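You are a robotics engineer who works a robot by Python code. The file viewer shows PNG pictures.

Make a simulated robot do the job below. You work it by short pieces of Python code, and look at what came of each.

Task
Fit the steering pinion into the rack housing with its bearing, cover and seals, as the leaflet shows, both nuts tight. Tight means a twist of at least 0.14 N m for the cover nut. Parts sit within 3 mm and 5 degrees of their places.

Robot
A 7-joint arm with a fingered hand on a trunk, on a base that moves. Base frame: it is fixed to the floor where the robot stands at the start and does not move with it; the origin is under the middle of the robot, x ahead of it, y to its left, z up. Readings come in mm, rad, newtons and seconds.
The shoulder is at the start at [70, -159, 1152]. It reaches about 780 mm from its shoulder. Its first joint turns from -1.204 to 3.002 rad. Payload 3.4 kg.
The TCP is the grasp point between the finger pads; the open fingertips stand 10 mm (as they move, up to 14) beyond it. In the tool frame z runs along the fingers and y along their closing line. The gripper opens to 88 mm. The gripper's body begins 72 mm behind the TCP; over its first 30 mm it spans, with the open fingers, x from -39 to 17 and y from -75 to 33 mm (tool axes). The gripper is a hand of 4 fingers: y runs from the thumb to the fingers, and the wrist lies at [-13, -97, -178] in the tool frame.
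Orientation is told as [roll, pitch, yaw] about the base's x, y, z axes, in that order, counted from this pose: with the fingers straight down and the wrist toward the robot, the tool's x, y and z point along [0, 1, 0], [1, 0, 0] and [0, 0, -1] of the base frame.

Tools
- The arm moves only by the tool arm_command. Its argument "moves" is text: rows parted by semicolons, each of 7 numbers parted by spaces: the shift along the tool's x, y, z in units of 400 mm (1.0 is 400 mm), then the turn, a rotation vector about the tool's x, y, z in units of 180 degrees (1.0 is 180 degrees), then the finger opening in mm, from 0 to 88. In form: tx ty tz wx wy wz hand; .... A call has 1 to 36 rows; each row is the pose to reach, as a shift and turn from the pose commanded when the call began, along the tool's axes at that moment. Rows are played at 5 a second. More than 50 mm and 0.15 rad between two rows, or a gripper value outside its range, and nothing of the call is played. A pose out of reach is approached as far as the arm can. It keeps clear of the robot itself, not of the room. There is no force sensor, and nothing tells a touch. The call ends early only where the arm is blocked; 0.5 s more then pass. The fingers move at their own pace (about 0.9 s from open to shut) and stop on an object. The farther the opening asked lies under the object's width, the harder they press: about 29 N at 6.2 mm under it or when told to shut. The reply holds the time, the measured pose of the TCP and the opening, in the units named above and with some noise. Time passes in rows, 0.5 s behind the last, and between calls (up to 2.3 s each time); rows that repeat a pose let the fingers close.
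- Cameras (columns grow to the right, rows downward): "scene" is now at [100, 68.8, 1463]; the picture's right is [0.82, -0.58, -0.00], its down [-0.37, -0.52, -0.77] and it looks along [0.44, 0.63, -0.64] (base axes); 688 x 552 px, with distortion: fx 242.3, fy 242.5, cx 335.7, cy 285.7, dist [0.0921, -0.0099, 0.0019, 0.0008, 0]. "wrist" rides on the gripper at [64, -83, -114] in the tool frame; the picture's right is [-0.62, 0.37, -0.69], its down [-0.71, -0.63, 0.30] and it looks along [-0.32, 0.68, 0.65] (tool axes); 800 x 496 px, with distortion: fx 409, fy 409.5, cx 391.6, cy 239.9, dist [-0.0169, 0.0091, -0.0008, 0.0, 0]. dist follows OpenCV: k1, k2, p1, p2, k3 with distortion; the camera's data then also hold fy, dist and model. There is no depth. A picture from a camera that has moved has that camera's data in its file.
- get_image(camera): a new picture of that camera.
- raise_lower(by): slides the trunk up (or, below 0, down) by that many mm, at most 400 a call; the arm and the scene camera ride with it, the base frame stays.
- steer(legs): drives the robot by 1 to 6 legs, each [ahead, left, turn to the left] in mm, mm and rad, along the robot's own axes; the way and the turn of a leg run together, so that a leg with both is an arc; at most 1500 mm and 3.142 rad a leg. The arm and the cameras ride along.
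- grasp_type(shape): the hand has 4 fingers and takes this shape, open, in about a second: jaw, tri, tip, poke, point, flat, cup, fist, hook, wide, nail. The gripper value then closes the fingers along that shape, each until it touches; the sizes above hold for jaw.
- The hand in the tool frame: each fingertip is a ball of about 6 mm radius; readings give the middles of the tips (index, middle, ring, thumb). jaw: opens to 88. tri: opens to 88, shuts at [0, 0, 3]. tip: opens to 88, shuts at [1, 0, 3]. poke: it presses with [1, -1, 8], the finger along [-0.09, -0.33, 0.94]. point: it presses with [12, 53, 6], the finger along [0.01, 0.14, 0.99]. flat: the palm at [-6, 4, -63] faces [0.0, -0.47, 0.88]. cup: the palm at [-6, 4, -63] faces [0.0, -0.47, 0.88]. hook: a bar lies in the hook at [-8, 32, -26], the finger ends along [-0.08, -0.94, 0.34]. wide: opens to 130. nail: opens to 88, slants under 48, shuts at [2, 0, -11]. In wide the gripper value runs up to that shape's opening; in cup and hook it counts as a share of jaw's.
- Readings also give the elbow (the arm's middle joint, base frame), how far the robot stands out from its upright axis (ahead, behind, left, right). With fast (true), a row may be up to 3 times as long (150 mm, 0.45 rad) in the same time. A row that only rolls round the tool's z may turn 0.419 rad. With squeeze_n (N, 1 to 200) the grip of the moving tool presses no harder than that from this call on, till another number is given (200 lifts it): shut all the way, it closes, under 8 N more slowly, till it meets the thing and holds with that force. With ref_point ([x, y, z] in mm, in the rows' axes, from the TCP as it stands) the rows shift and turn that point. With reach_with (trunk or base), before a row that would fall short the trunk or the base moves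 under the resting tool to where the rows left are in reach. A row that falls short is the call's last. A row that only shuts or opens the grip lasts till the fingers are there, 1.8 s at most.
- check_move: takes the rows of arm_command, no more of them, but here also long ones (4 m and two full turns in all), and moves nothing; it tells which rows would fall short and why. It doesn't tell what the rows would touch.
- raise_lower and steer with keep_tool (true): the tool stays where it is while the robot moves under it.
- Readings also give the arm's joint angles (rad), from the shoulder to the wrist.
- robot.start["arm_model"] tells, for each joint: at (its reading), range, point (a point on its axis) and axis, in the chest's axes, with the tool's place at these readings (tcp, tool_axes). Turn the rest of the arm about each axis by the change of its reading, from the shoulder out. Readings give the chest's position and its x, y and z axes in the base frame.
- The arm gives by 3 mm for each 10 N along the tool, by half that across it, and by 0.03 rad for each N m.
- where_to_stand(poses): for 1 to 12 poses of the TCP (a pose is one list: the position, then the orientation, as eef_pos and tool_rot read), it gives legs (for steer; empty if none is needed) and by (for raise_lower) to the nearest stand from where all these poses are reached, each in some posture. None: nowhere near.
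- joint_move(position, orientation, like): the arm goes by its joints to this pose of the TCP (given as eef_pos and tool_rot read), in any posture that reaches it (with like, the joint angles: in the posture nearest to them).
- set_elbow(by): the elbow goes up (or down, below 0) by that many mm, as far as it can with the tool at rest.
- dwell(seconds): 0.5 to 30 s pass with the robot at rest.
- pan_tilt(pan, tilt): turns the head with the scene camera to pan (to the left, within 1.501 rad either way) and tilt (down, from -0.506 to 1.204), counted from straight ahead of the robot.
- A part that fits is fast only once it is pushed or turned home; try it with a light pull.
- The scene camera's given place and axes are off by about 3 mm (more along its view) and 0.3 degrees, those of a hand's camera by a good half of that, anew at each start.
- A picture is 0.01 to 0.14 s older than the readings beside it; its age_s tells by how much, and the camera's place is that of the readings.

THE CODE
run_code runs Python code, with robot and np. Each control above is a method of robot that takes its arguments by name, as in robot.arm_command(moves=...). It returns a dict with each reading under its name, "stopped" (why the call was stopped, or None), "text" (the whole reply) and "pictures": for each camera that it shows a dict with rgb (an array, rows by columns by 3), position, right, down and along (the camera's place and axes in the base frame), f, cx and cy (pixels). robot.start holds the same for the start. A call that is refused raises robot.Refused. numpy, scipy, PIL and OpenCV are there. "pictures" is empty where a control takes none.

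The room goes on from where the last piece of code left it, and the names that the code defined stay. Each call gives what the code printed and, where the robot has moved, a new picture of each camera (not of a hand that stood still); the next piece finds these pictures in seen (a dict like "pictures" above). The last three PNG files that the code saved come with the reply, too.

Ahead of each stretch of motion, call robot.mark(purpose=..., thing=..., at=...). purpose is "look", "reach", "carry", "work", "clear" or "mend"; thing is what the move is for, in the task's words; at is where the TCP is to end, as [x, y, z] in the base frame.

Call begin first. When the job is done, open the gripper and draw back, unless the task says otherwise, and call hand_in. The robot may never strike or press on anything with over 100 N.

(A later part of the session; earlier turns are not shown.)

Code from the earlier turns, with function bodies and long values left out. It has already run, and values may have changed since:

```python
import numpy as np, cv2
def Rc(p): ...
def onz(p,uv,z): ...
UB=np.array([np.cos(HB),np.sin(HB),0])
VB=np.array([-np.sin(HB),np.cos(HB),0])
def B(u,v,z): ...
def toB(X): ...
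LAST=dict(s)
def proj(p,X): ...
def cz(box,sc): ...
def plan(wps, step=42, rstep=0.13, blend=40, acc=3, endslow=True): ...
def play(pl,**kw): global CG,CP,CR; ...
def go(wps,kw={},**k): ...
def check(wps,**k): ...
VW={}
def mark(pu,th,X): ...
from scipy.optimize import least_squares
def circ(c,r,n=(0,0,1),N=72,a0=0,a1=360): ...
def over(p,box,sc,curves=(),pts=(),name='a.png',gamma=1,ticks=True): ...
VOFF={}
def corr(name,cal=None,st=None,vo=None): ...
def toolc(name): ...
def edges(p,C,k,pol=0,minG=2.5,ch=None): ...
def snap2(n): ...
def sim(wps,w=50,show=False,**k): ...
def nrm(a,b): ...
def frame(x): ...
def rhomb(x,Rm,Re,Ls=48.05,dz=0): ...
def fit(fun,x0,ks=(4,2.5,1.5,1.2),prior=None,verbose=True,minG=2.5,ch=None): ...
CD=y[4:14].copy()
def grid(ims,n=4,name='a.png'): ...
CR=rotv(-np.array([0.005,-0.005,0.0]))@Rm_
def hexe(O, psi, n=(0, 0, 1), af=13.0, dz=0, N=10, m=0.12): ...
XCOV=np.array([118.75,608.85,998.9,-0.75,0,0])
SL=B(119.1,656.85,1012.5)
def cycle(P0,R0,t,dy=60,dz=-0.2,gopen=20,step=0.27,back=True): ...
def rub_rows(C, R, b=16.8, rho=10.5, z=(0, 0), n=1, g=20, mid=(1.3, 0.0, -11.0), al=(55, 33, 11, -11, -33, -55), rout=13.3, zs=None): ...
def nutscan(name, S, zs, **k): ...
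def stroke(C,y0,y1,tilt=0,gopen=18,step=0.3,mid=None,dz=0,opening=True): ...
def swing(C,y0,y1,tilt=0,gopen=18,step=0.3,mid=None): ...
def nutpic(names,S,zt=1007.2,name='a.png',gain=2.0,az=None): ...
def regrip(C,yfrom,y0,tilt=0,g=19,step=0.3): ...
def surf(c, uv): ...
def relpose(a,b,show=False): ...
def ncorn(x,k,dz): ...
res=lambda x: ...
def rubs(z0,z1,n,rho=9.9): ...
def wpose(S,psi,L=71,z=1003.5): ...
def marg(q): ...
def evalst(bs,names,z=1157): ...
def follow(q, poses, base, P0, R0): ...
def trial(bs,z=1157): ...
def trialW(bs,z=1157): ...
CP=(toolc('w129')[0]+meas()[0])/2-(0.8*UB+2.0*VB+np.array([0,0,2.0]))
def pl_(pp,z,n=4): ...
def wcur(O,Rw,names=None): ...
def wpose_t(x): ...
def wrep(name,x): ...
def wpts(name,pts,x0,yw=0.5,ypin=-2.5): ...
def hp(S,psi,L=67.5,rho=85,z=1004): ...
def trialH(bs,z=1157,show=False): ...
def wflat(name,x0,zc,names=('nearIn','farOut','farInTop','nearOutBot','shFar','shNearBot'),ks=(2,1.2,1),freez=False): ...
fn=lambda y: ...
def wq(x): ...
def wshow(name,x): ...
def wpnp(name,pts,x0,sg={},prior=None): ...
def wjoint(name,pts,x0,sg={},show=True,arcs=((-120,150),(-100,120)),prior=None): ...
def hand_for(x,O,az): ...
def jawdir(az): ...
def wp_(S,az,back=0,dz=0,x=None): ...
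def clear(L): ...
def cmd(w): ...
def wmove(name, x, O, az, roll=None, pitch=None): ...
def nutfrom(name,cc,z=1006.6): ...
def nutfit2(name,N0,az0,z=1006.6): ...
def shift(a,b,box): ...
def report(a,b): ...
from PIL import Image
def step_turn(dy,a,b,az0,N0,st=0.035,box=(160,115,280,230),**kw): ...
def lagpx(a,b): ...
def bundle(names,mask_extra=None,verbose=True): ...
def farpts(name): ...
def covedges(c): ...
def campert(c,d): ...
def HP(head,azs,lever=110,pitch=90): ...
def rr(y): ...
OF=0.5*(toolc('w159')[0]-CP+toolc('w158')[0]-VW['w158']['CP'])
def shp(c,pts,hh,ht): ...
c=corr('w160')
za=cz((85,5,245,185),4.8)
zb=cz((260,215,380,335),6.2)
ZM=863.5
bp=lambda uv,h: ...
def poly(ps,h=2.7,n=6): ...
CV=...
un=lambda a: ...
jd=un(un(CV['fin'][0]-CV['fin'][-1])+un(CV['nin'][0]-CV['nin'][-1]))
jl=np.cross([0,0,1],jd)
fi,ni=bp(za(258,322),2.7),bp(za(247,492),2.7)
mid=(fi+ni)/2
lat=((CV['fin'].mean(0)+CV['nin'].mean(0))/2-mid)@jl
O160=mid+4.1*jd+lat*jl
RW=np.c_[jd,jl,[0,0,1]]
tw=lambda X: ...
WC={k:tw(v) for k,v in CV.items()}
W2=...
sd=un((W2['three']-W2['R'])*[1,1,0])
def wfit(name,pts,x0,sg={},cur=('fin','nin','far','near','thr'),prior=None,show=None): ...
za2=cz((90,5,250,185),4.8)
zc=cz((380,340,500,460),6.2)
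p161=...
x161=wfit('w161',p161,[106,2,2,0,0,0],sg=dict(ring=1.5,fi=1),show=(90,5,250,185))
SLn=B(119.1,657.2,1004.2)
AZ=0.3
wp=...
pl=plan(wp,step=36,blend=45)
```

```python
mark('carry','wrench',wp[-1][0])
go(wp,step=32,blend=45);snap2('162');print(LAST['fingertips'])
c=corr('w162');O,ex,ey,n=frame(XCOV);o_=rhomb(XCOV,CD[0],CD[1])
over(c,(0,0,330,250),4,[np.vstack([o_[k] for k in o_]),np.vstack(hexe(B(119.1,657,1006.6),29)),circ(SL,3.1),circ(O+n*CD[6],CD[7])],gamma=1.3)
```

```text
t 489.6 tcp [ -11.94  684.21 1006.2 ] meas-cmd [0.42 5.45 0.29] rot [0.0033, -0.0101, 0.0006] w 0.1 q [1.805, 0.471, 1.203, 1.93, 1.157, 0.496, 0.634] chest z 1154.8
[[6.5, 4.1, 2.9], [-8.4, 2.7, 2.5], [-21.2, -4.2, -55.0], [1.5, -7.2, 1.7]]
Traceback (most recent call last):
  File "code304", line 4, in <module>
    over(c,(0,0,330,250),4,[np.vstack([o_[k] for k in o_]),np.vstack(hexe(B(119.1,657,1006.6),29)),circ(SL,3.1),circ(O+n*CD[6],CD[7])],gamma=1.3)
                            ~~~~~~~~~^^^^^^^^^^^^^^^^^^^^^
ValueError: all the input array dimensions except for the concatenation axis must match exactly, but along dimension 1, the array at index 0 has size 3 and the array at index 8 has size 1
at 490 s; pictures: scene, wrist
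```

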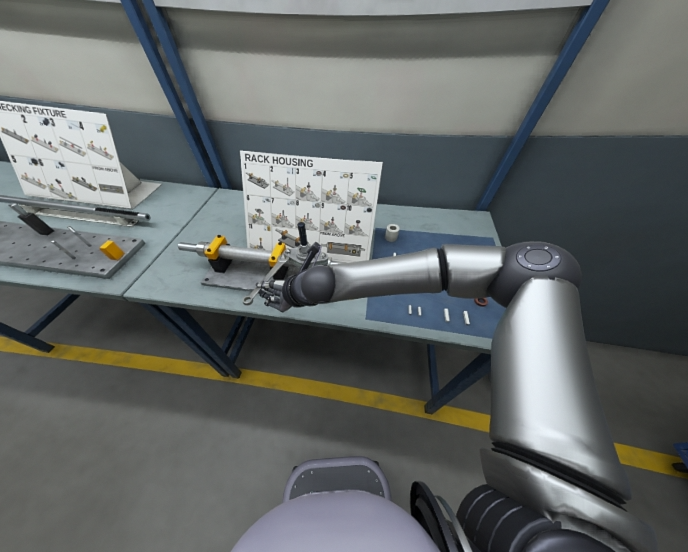

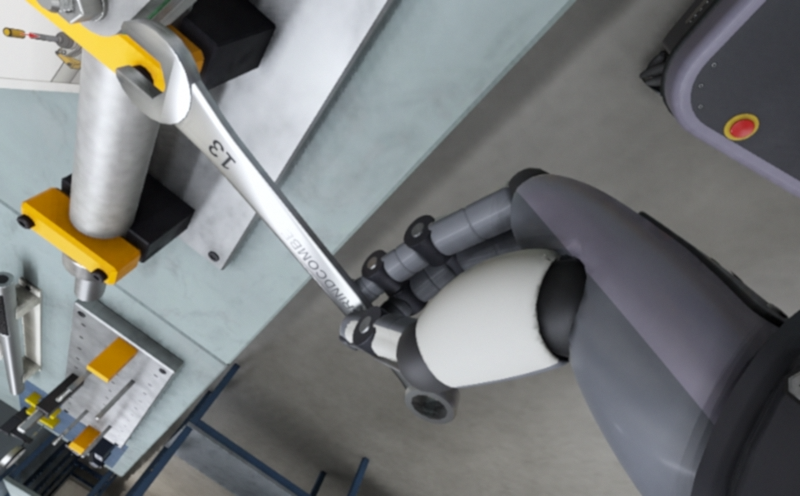

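```python
c=corr('w162')
over(c,(0,0,260,190),5.5,[np.vstack([o_[k] for k in ('farL','endL','nearL','near')]),np.vstack(hexe(B(119.1,657,1006.6),29)),circ(SL,3.1),circ(B(119.1,657,1000.5),8)],gamma=1.0)
grid([over(c,(260,215,380,335),6.2,name=None,gamma=2),over(c,(380,340,500,460),6.2,name=None,gamma=0.7)],2,name='b.png')
```

```text
at 490 s; pictures: a.png, b.png
```

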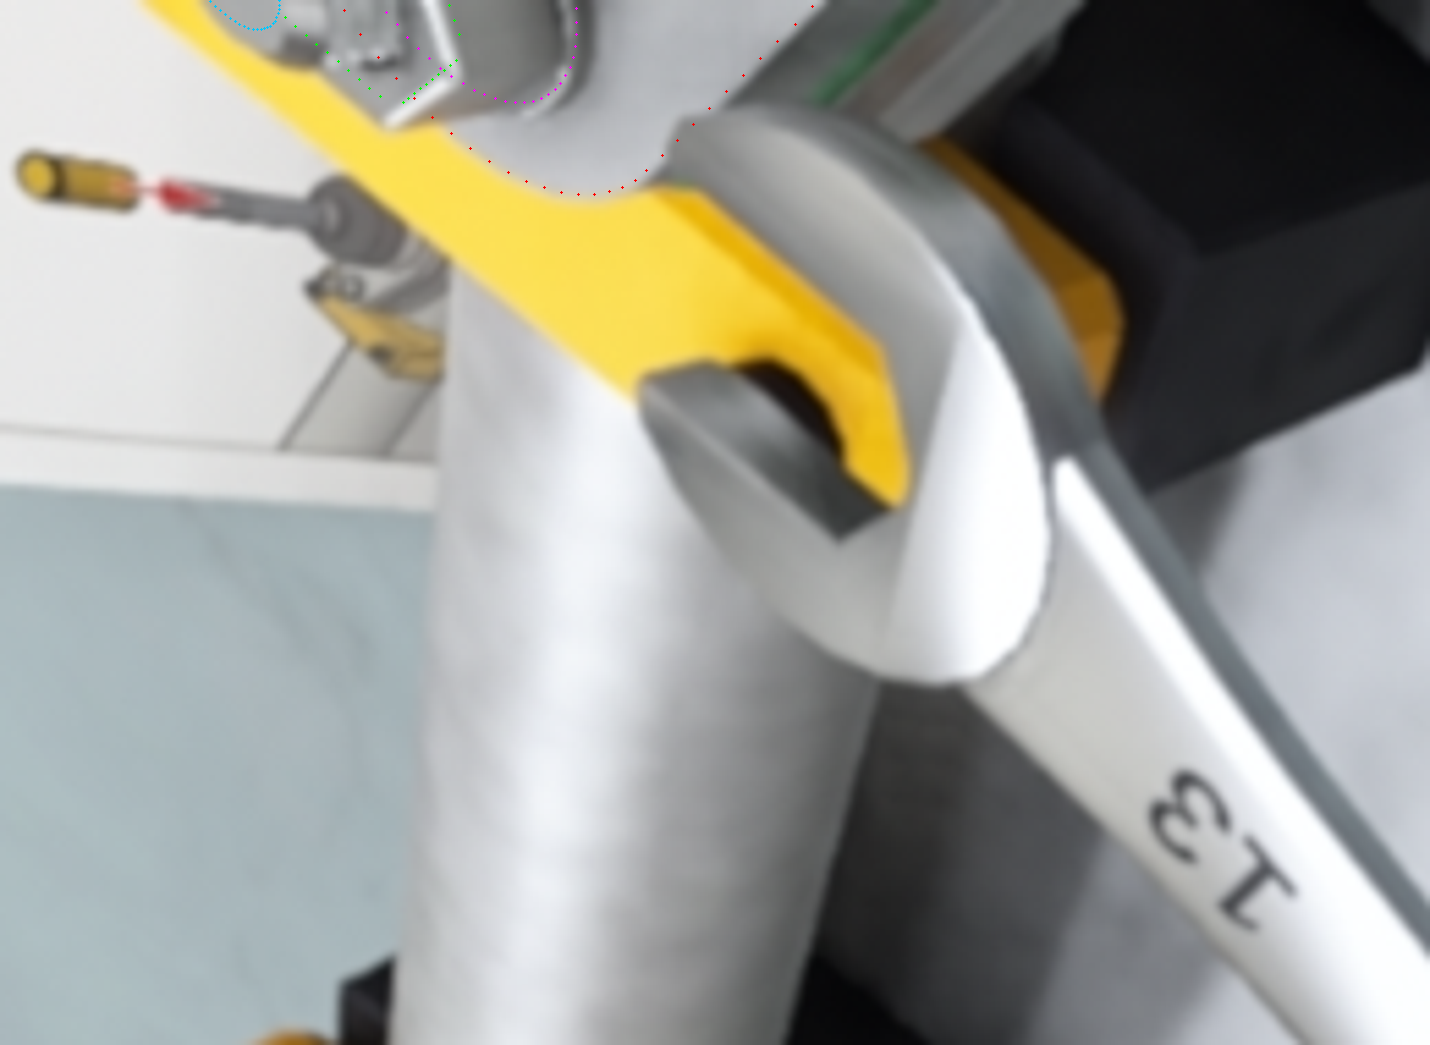

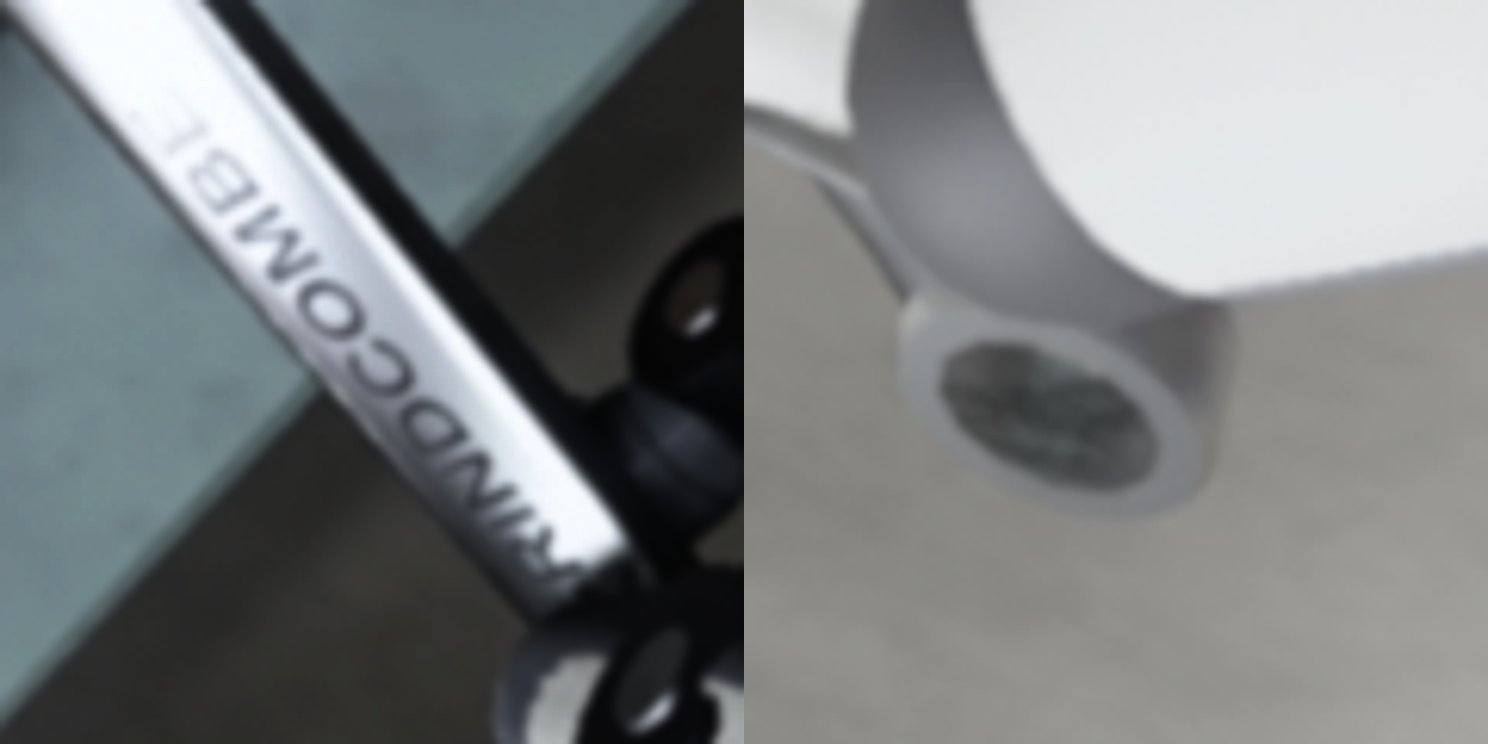

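```python
zd=cz((0,0,260,190),5.5)
p162=dict(three=zd(1190,818),one=zd(1255,893),fi=zd(880,347),ni=zd(840,541),hl=zd(1067,464),E=zb(176,133),D=zb(433,422),R=zb(550,558),ring=zc(1050-744,417))
x162=wfit('w162',p162,x161,sg=dict(ring=1.5,hl=1,E=1),cur=('fin','nin','far','thr'),show=(90,5,250,185))
def locn(name,N,psi,extra=True,show=None,ks=(3,2,1.2),cur=None):
    c=corr(name)
    def f(y):
        d=y[0]*UB+y[1]*VB+[0,0,y[2]];return [(c,k+d,0) for k in cur]
    y=fit(f,[0,0,0],ks=ks,prior=lambda y:np.array([0.15,0.15,0.6])*y,minG=1.5)
    d=y[0]*UB+y[1]*VB+np.array([0,0,y[2]]);vo=VOFF.get(name,np.zeros(6)).copy();vo[:3]-=Rc(c).T@d;VOFF[name]=vo
c=corr('w162')
print('nut corners',[toB(onz(c,zd(*uv),1006.6)).round(1).tolist() for uv in [(388,126),(448,74)]],'screw',toB(onz(c,zd(778,425),964.3)))
print('plate edge',[toB(onz(c,zd(*uv),998.9)).round(1).tolist() for uv in [(440,130),(520,190),(590,203),(640,190),(735,100),(825,5)]])
print([toB(o_['endL'][i]).round(1).tolist() for i in (0,len(o_['endL'])//2,-1)],[toB(o_['nearL'][i]).round(1).tolist() for i in (0,-1)])
print('washer',[toB(onz(c,zd(*uv),1000.5)).round(1).tolist() for uv in [(527,116),(566,85),(576,30)]])
```

```text
res [0.5, 0.1, -0.0, -0.4, 0.2, -0.6, 0.2, 0.3, 0.2, -0.0, 0.8, -0.4, -0.6, 0.3, -0.2, -0.1, 0.5, 0.7] edge med 0.31 sd [0.09 0.27 0.36 0.32 0.34 0.28]
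w162 x [105.15, 7.08, 1.65, 3.88, -0.73, 4.8] | at pinch [ 2.4 -1.5  0.1] lever 103.1 | head [  90.71  661.47 1003.4 ] jaw az 1.7 pitch -2.6 roll 0.7
nut corners [[115.8, 664.9, 1006.6], [112.5, 659.1, 1006.6]] screw [123.1  707.07 964.3 ]
plate edge [[120.3, 670.4, 998.9], [115.0, 670.1, 998.9], [110.6, 667.3, 998.9], [107.7, 664.0, 998.9], [103.0, 654.4, 998.9], [99.0, 645.5, 998.9]]
[[131.4, 662.2, 998.9], [119.6, 670.0, 998.9], [107.5, 662.5, 998.9]] [[88.7, 623.1, 998.9], [107.5, 662.5, 998.9]]
washer [[113.5, 663.6, 1000.5], [111.4, 660.0, 1000.5], [111.1, 656.4, 1000.5]]
at 490 s; pictures: a.png
```

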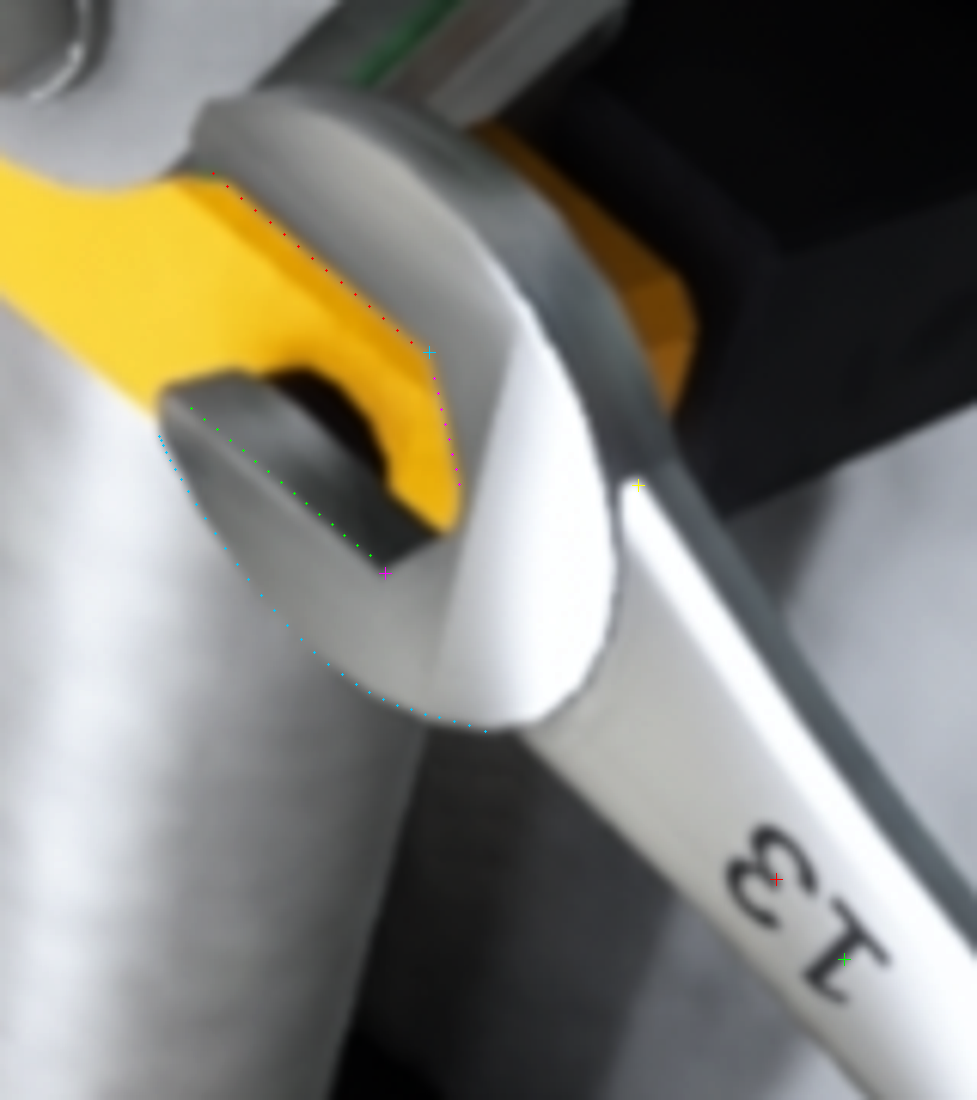

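```python
SLn=B(119.3,657.8,1004.5);AZ=1.3
w=wmove('w162',x162,SLn-16.5*jawdir(AZ),AZ,roll=0)
mark('work','left cover nut',w[0])
go([w],step=8,acc=2);snap2('163');print(LAST['fingertips'])
def look3(k,box=(0,0,260,190)):
    c=corr(k);over(c,box,5.5,gamma=1.0)
    grid([over(c,(260,215,380,335),6.2,name=None,gamma=2),over(c,(380,340,500,460),6.2,name=None,gamma=0.7)],2,name='b.png')
look3('w163')
def carrypts(a,b,pts):
    out={}
    for n,uv in pts.items():
        r_=14 if n in('three','one','E','D') else 30 if n=='ring' else 7
        if n in('fi','ni','R'): continue
        x0,y0=int(uv[0]),int(uv[1]);box=(x0-r_,y0-(10 if n=='ring' else r_),x0+r_,y0+(18 if n=='ring' else r_));s=shift(a,b,box)
        if s[2]>0.75: out[n]=np.array(uv)+s[:2]
        print(n,s,end=' ')
    print();return out
p163=carrypts('w162','w163',p162)
```

```text
t 490.9 tcp [  -0.25  682.09 1000.8 ] meas-cmd [-0.09  6.67 -1.46] rot [0.0014, -0.0095, -0.0007] w 0.1 q [1.785, 0.476, 1.194, 1.911, 1.089, 0.492, 0.642] chest z 1154.8
[[6.5, 4.1, 2.9], [-8.4, 2.7, 2.5], [-21.2, -4.2, -55.0], [0.9, -7.1, 2.3]]
three [-0.28  0.32  0.95] one [-0.32  0.33  0.97] hl [-0.41  0.01  0.99] E [-0.13  0.84  0.98] D [-0.25  0.78  0.87] ring [-0.69  0.14  0.99]
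at 491 s; pictures: scene, wrist, a.png, b.png
```

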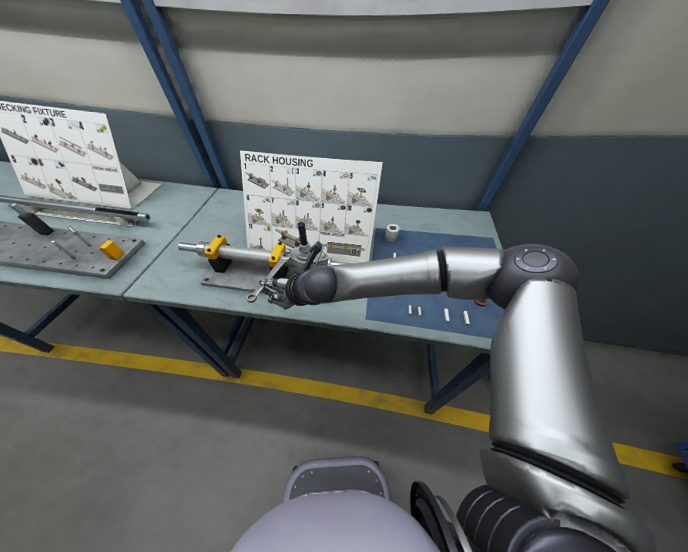

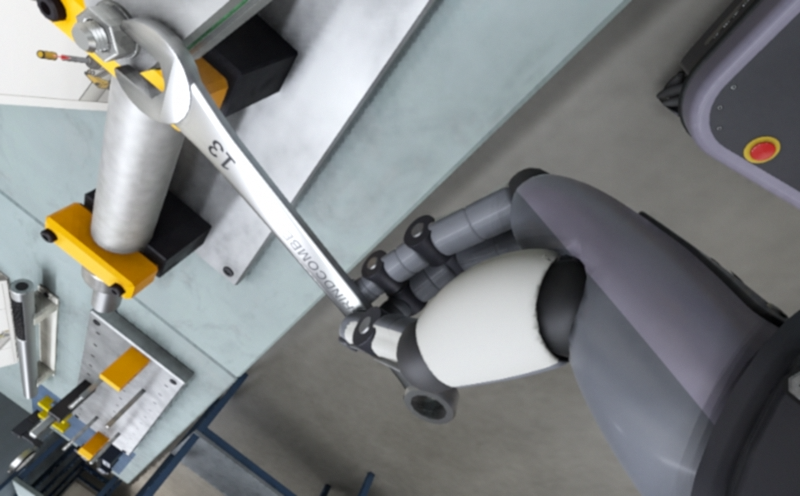

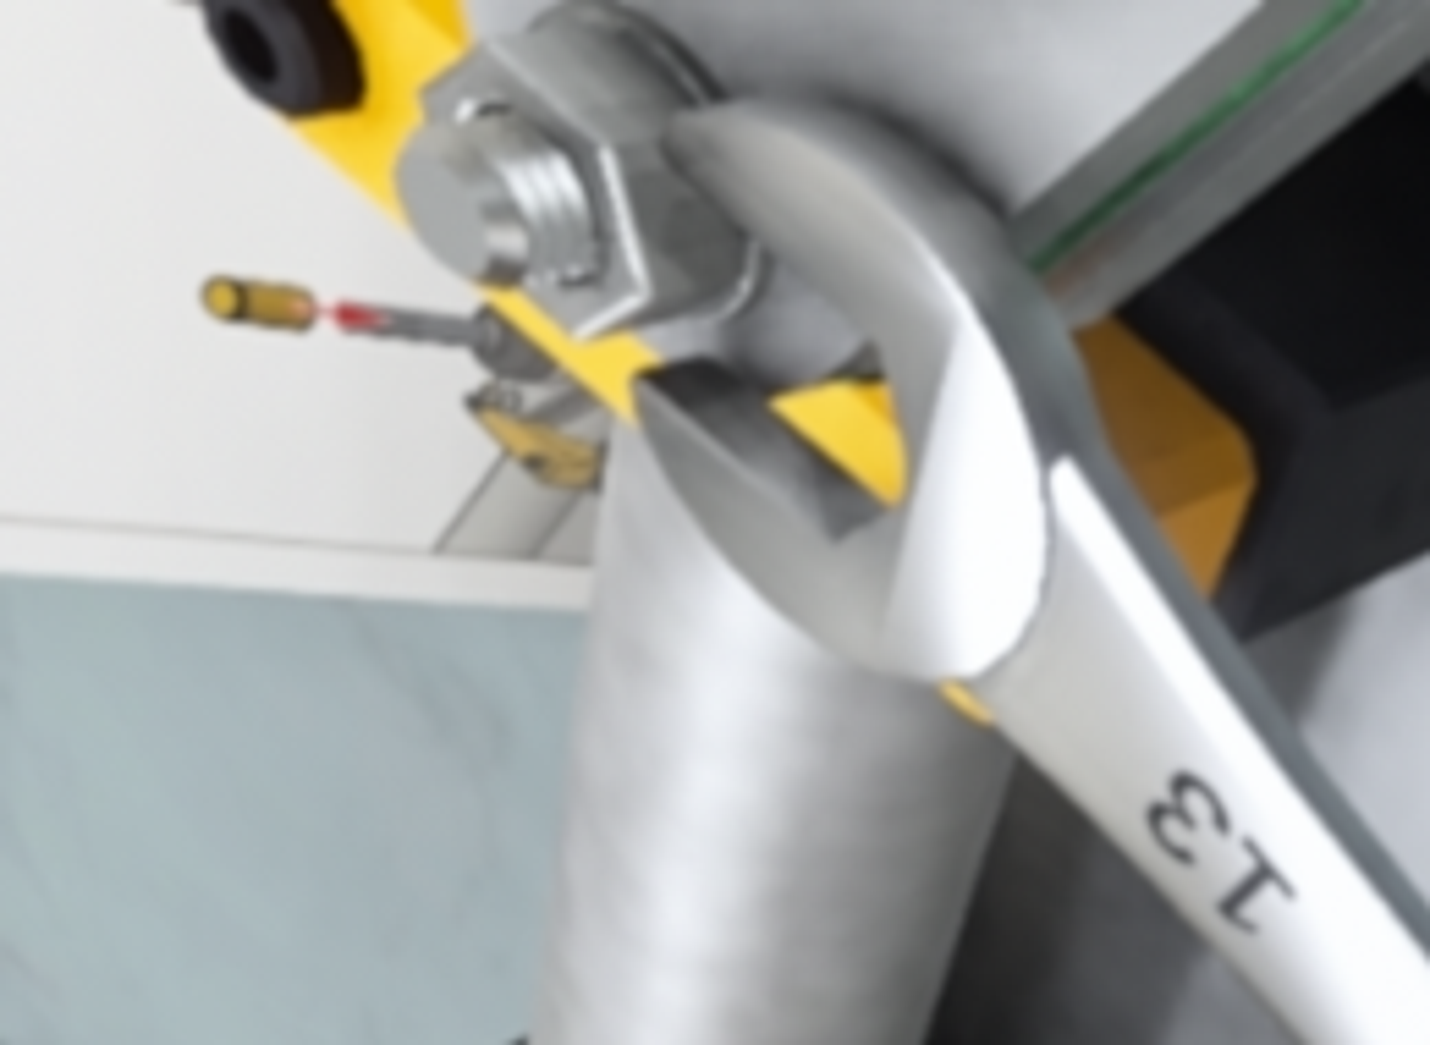

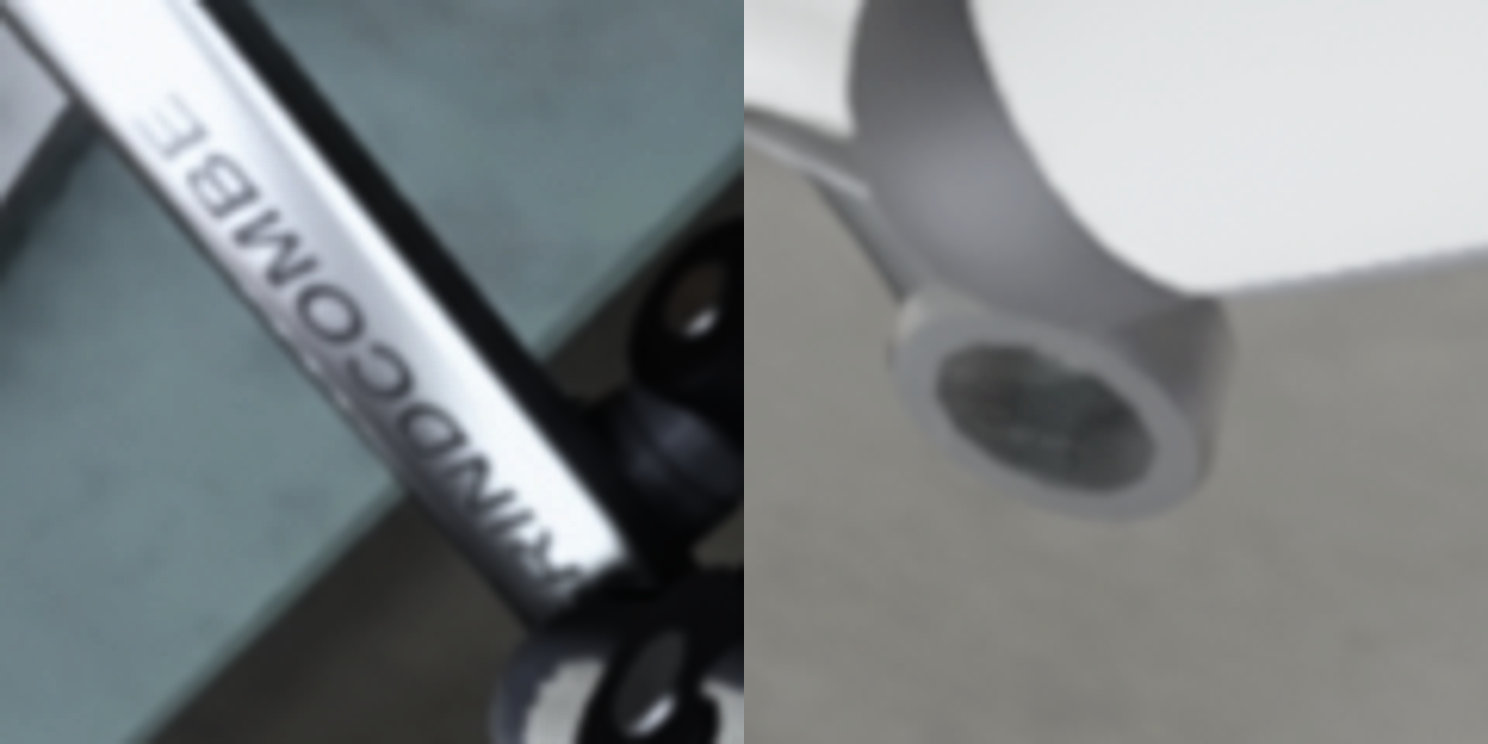

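```python
p163.update(fi=zd(877,345),ni=zd(837,541))
x163=wfit('w163',p163,x162,sg=dict(ring=1.5,hl=1,E=1,fi=1),cur=('fin','nin','far','thr'),prior=lambda x:(x-x162)/np.array([.3,.4,.4,.4,.4,.4]))
c=corr('w163')
cc={120:zd(578,339),180:zd(644,300),240:zd(604,143),300:zd(480,43),0:zd(419,97)}
def nutpnp(c,cc,N0,az0,z0=1006.8,sz=0.5):
    def rr(y): return np.concatenate([(proj(c,B(y[0]+y[4]*np.cos(np.radians(y[3]+a)),y[1]+y[4]*np.sin(np.radians(y[3]+a)),y[2]))[0]-uv)/0.6 for a,uv in cc.items()]+[[(y[2]-z0)/sz,(y[4]-7.4)/0.15]])
    o=least_squares(rr,[*N0,z0,az0,7.4]);print('nut',o.x.round(2),'res',(o.fun*0.6).round(1));return o.x
yn=nutpnp(c,cc,(119.3,657.8),0)
print('washer',[toB(onz(c,zd(*uv),1000.5)).round(1).tolist() for uv in [(722,316),(752,282),(716,95),(660,30)]],'screw',toB(onz(c,zd(262,42),963)),'stud top',toB(onz(c,zd(447,205),1012.4)))
P,R=toolc('w163');t,Q=wq(x163);T=lambda X:P+(np.atleast_2d(X)@Q.T+t)@R.T
ext=lambda s:T(np.array([[a,s*6.6,2.7] for a in np.arange(-4,30,0.7)]))
over(c,(50,0,210,130),8.5,[ext(1),ext(-1),np.vstack(hexe(B(*yn[:3]),yn[3]+30,af=12.8,m=0)),circ(B(yn[0],yn[1],1000.5),8,N=80)])
```

```text
res [0.3, -0.1, -0.2, -0.5, 0.1, 0.1, 0.6, -0.6, -0.9, -0.2, 0.4, 0.7, 0.0, -0.1, 0.2, 0.3] edge med 0.26 sd [0.08 0.18 0.25 0.26 0.25 0.2 ]
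w163 x [105.21, 6.89, 1.55, 3.56, -0.59, 4.77] | at pinch [ 2.4 -1.6  0.2] lever 103.2 | head [ 103.45  656.86 1002.15] jaw az 1.2 pitch -0.1 roll 0.5
nut [ 118.81  656.68 1006.72   -0.62    7.31] res [-0.2  0.7  0.2 -0.7 -0.4  0.3  0.7 -0.4 -0.3  0.1 -0.1 -0.4]
washer [[112.4, 660.4, 1000.5], [110.9, 656.8, 1000.5], [114.8, 648.2, 1000.5], [118.5, 647.4, 1000.5]] screw [188.08 708.85 963.  ] stud top [ 117.88  655.19 1012.4 ]
at 491 s; pictures: a.png
```

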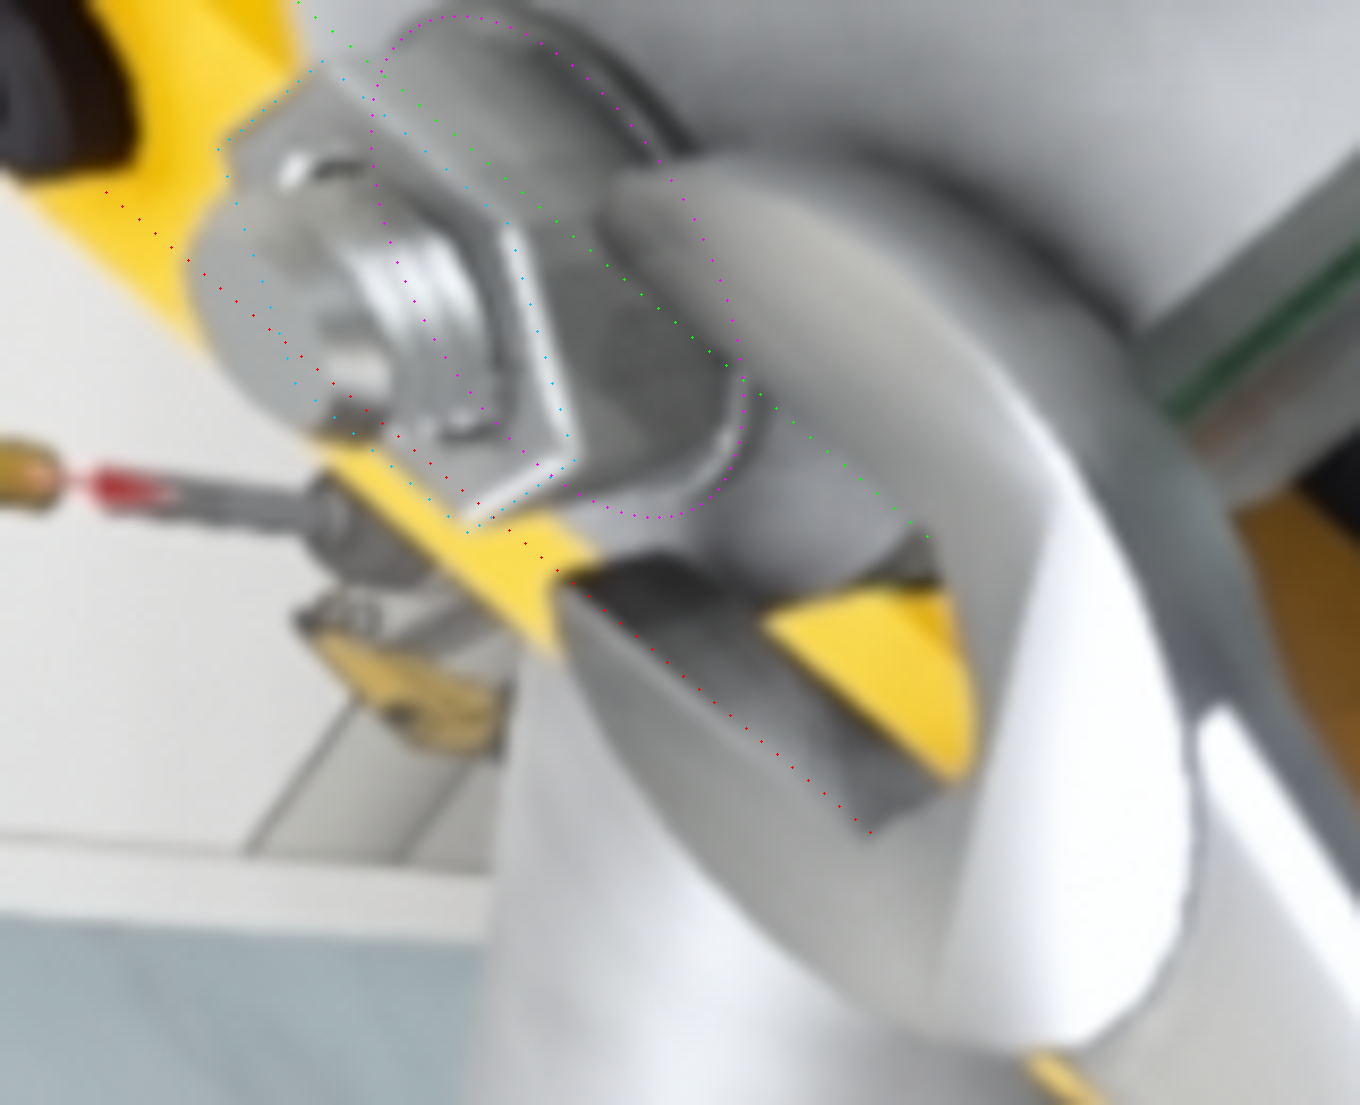

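```python
NLn=B(118.81,656.68,1004.4);AZ=0.8
w1=wmove('w163',x163,NLn-14.8*jawdir(AZ),AZ,roll=0);w2=wmove('w163',x163,NLn-8*jawdir(AZ),AZ,roll=0)
mark('work','left cover nut',w2[0])
play([w1,w1,(0.55*w1[0]+0.45*w2[0],w2[1],0),w2]);snap2('164')
def refit(a,b,pa,xa,sp=(.6,1.5,1.5,1,1,1),cur=('fin','nin','far','thr')):
    pb=carrypts(a,b,pa)
    x=wfit(b,pb,xa,sg=dict(ring=1.0,hl=1,E=1,D=1),cur=cur,prior=lambda x:(x-xa)/np.array(sp))
    c=corr(b);P,R=toolc(b);t,Q=wq(x);T=lambda X:P+(np.atleast_2d(X)@Q.T+t)@R.T
    return x,{n:proj(c,T(W2[n]))[0] for n in ('three','one','hl','E','D','ring')}
x164,p164=refit('w163','w164',p163,x163,cur=('far',))
over(corr('w164'),(50,0,210,130),8.5)
```

```text
t 492.1 tcp [   8.67  681.11 1003.2 ] meas-cmd [ 1.33  5.21 -1.12] rot [0.001, -0.0092, 0.0021] w 0.1 q [1.792, 0.473, 1.19, 1.888, 1.108, 0.475, 0.623] chest z 1154.8
three [-3.72  3.04  0.98] one [-3.46  2.95  0.98] hl [-5.25  2.69  1.  ] E [-0.99  2.87  0.86] D [-0.79  1.8   0.97] ring [ 0.22 -1.53  0.98] 
res [0.2, 0.2, -0.2, -0.1, 0.0, 0.4, 0.3, -0.8, -0.5, -0.2, 0.1, 0.3] edge med 0.34 sd [0.11 0.4  0.55 0.6  0.3  0.25]
w164 x [105.2, 3.89, 0.94, 3.14, 0.13, 2.97] | at pinch [ 2.4 -1.4  1. ] lever 102.9 | head [ 111.47  657.48 1008.33] jaw az 0.1 pitch 1.8 roll 0.4
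at 492 s; pictures: scene, wrist, a.png
```

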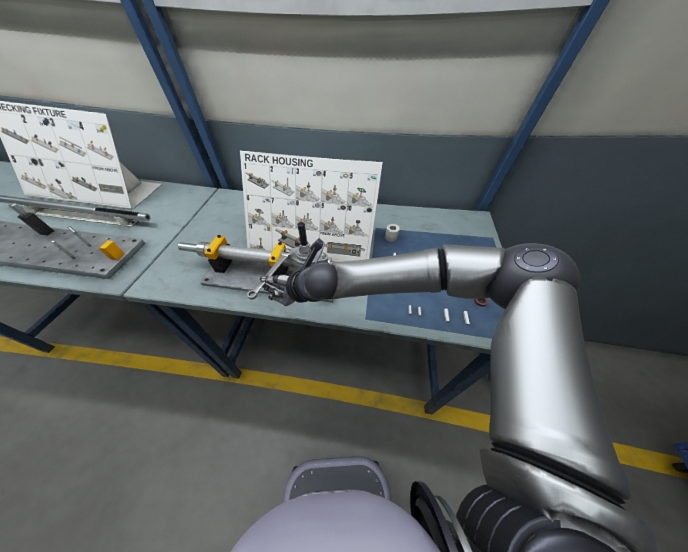

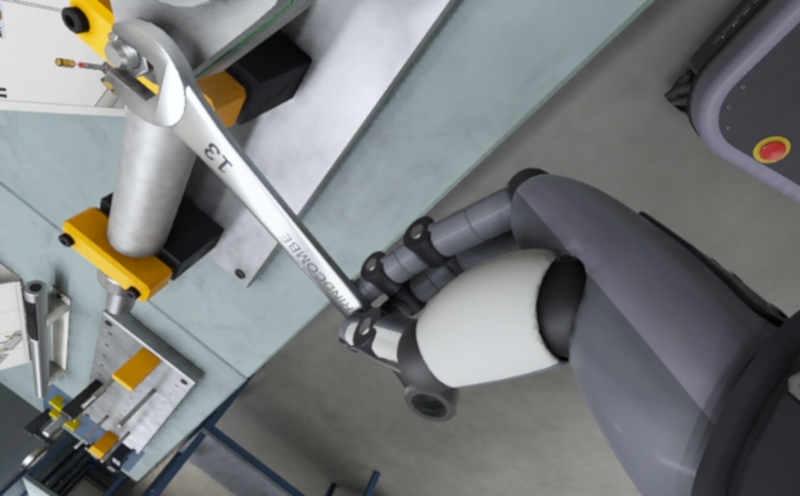

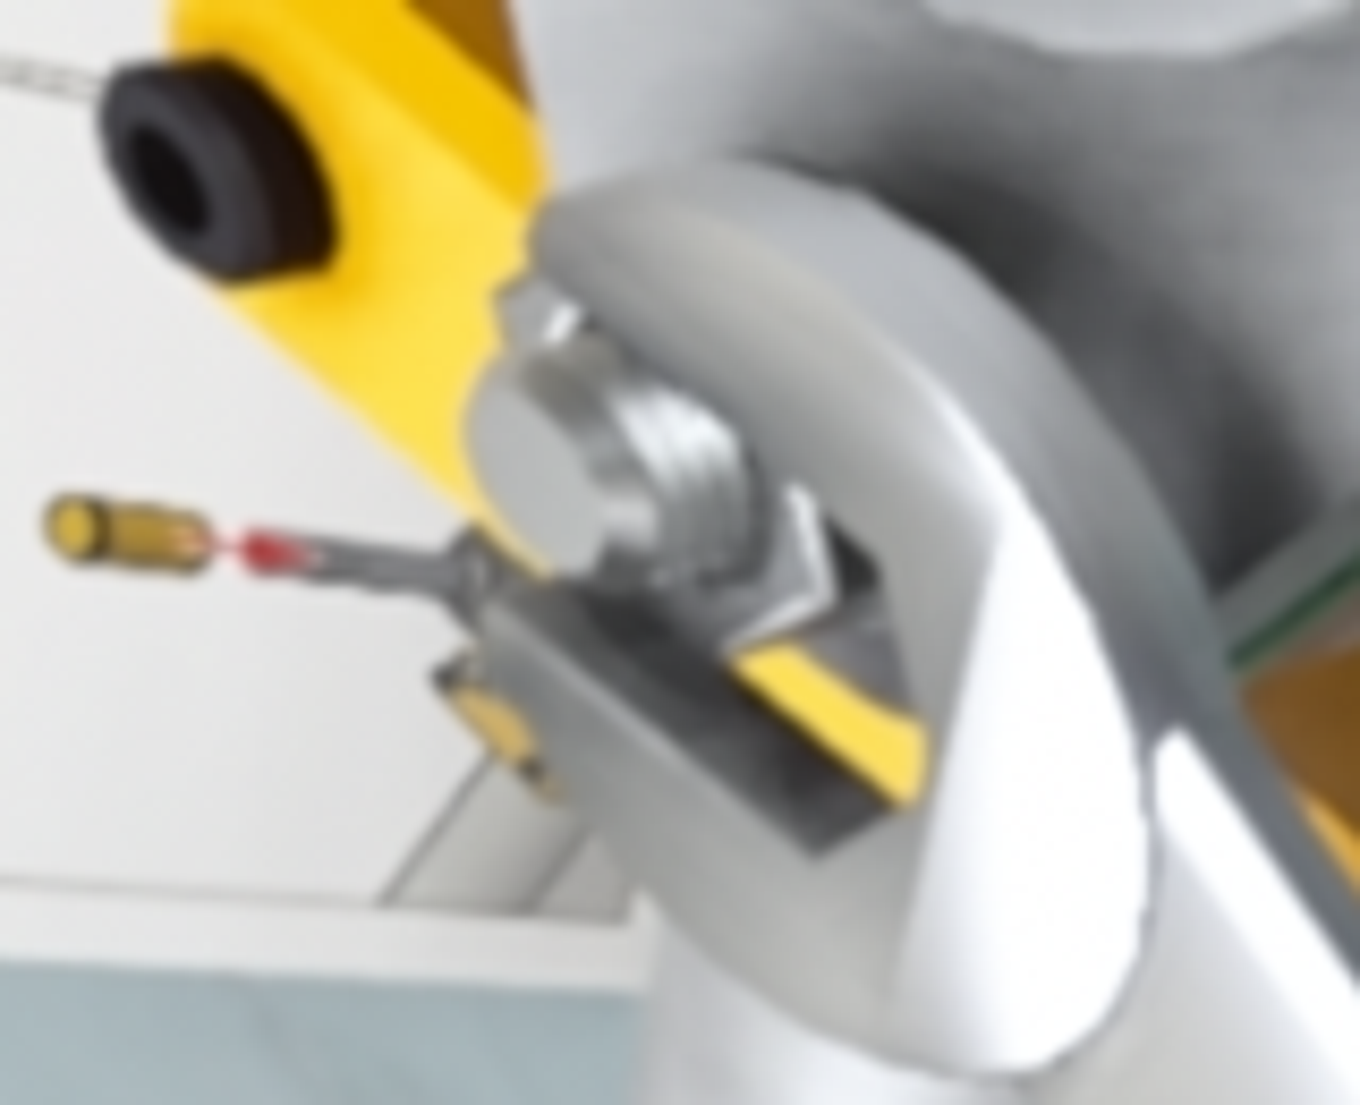

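```python
print(LAST['fingertips'])
c=corr('w164');ze=cz((50,0,210,130),8.5)
yn=nutpnp(c,{120:ze(730,650),180:ze(838,597),0:ze(495,297)},(118.8,656.7),0,z0=1006.7,sz=0.1)
p164.update(fi=ze(876,560),ni=ze(815,858))
x164=wfit('w164',p164,x164,sg=dict(ring=1.0,hl=1,E=1,D=1),cur=('fin','nin','far','thr'))
P,R=toolc('w164');t,Q=wq(x164);T=lambda X:P+(np.atleast_2d(X)@Q.T+t)@R.T
ext=lambda s,h:T(np.array([[a,s*6.6,h] for a in np.arange(-4,10,0.7)]))
over(c,(50,0,210,130),8.5,[ext(1,2.7),ext(-1,2.7),np.vstack(hexe(B(*yn[:3]),yn[3]+30,af=12.8,m=0)),ext(1,-2.7)])
print('screw',toB(onz(c,ze(165,178),963)))
Image.fromarray(VW['s164']['rgb'][225:315,235:345]).resize((1100,900),Image.BICUBIC).save('b.png')
```

```text
[[8.7, 4.1, 2.4], [-8.4, 2.7, 2.5], [-21.2, -4.2, -55.0], [0.9, -7.1, 2.3]]
nut [ 119.2   657.26 1006.7    -1.1     7.33] res [-0.3  1.  -0.1 -0.5  0.4 -0.4 -0.  -0.3]
res [0.1, 0.0, 0.1, 0.0, 0.2, -0.0, 0.0, 0.0, -0.0, 0.0, -0.1, -0.0, -0.0, -0.4, 0.2, 0.6] edge med 0.18 sd [0.09 0.28 0.39 0.33 0.25 0.2 ]
w164 x [105.19, 3.91, 0.96, 3.52, 0.2, 2.95] | at pinch [ 2.4 -1.4  1.2] lever 102.9 | head [ 111.45  657.49 1008.3 ] jaw az 0.0 pitch 1.9 roll 0.0
screw [190.15 711.09 963.  ]
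at 492 s; pictures: a.png, b.png
```

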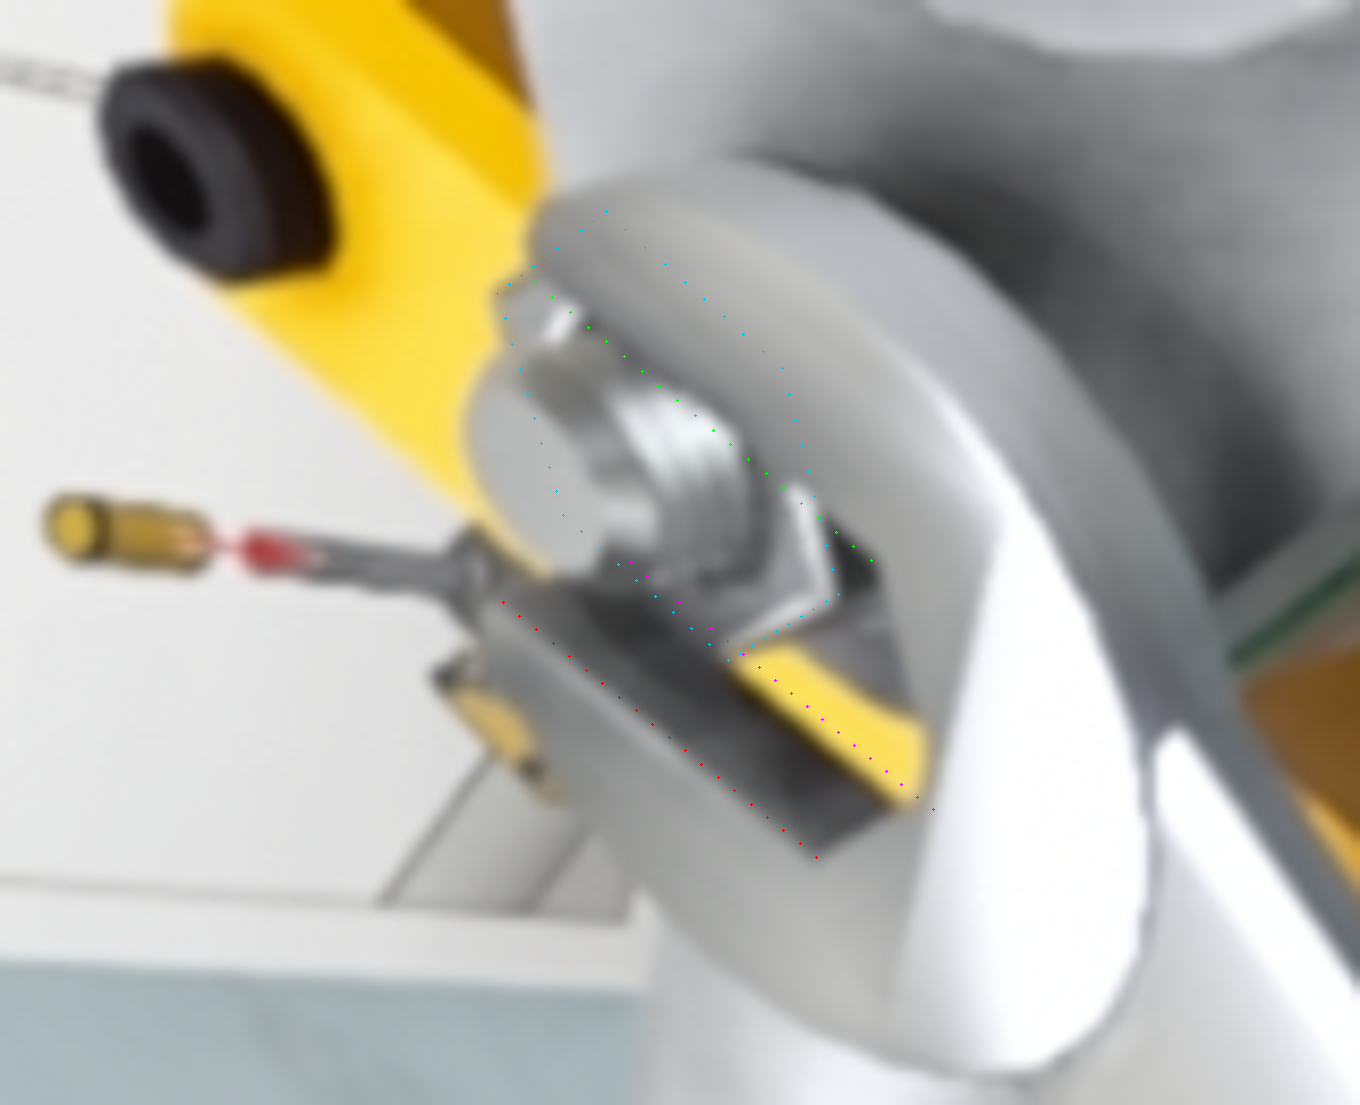

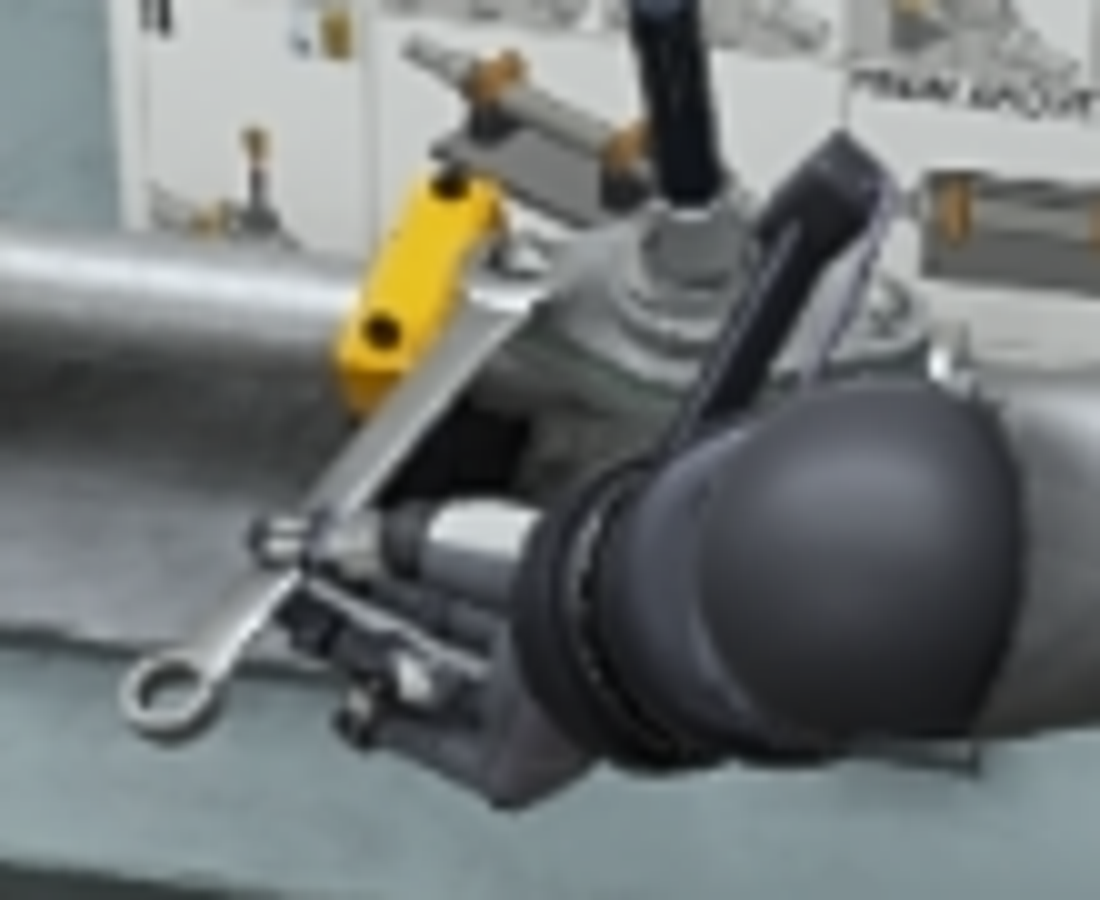

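```python
NLn=B(119.2,657.26,1003.9);AZ=0.3
w1=wmove('w164',x164,NLn-15.8*jawdir(AZ)+[0,0,4.2],AZ);w2=wmove('w164',x164,NLn-15.8*jawdir(AZ),AZ)
mark('mend','left cover nut',w2[0])
play([((CP+w1[0])/2,CR,0),w1,((w1[0]+w2[0])/2,w2[1],0),w2]);snap2('165');print(LAST['fingertips'])
x165,p165=refit('w164','w165',p164,x164,cur=('fin','nin','far','thr'))
over(corr('w165'),(50,0,210,130),8.5)
```

```text
t 493.3 tcp [ -0.57 680.93 999.6 ] meas-cmd [ 0.22  5.84 -0.32] rot [0.0006, -0.0089, -0.0016] w 0.1 q [1.773, 0.483, 1.199, 1.922, 1.049, 0.494, 0.672] chest z 1154.8
[[8.7, 4.1, 2.4], [-8.4, 2.7, 2.5], [-21.2, -4.2, -55.0], [0.9, -7.1, 2.3]]
three [-1.11  1.08  0.99] one [-1.08  0.97  1.  ] hl [-1.68  1.54  1.  ] E [-0.54  0.37  0.92] D [-0.44  0.01  0.99] ring [ 0.85 -0.13  1.  ] 
res [0.2, -0.3, 0.2, -0.3, 0.3, -0.4, -0.0, 0.0, 0.0, 0.2, -0.2, 0.2] edge med 0.24 sd [0.1  0.29 0.41 0.3  0.27 0.21]
w165 x [105.23, 3.7, 1.5, 3.56, -0.16, 2.95] | at pinch [ 2.4 -1.6  1.1] lever 103.0 | head [ 102.69  655.49 1005.47] jaw az 0.4 pitch 1.9 roll 0.1
at 493 s; pictures: scene, wrist, a.png
```

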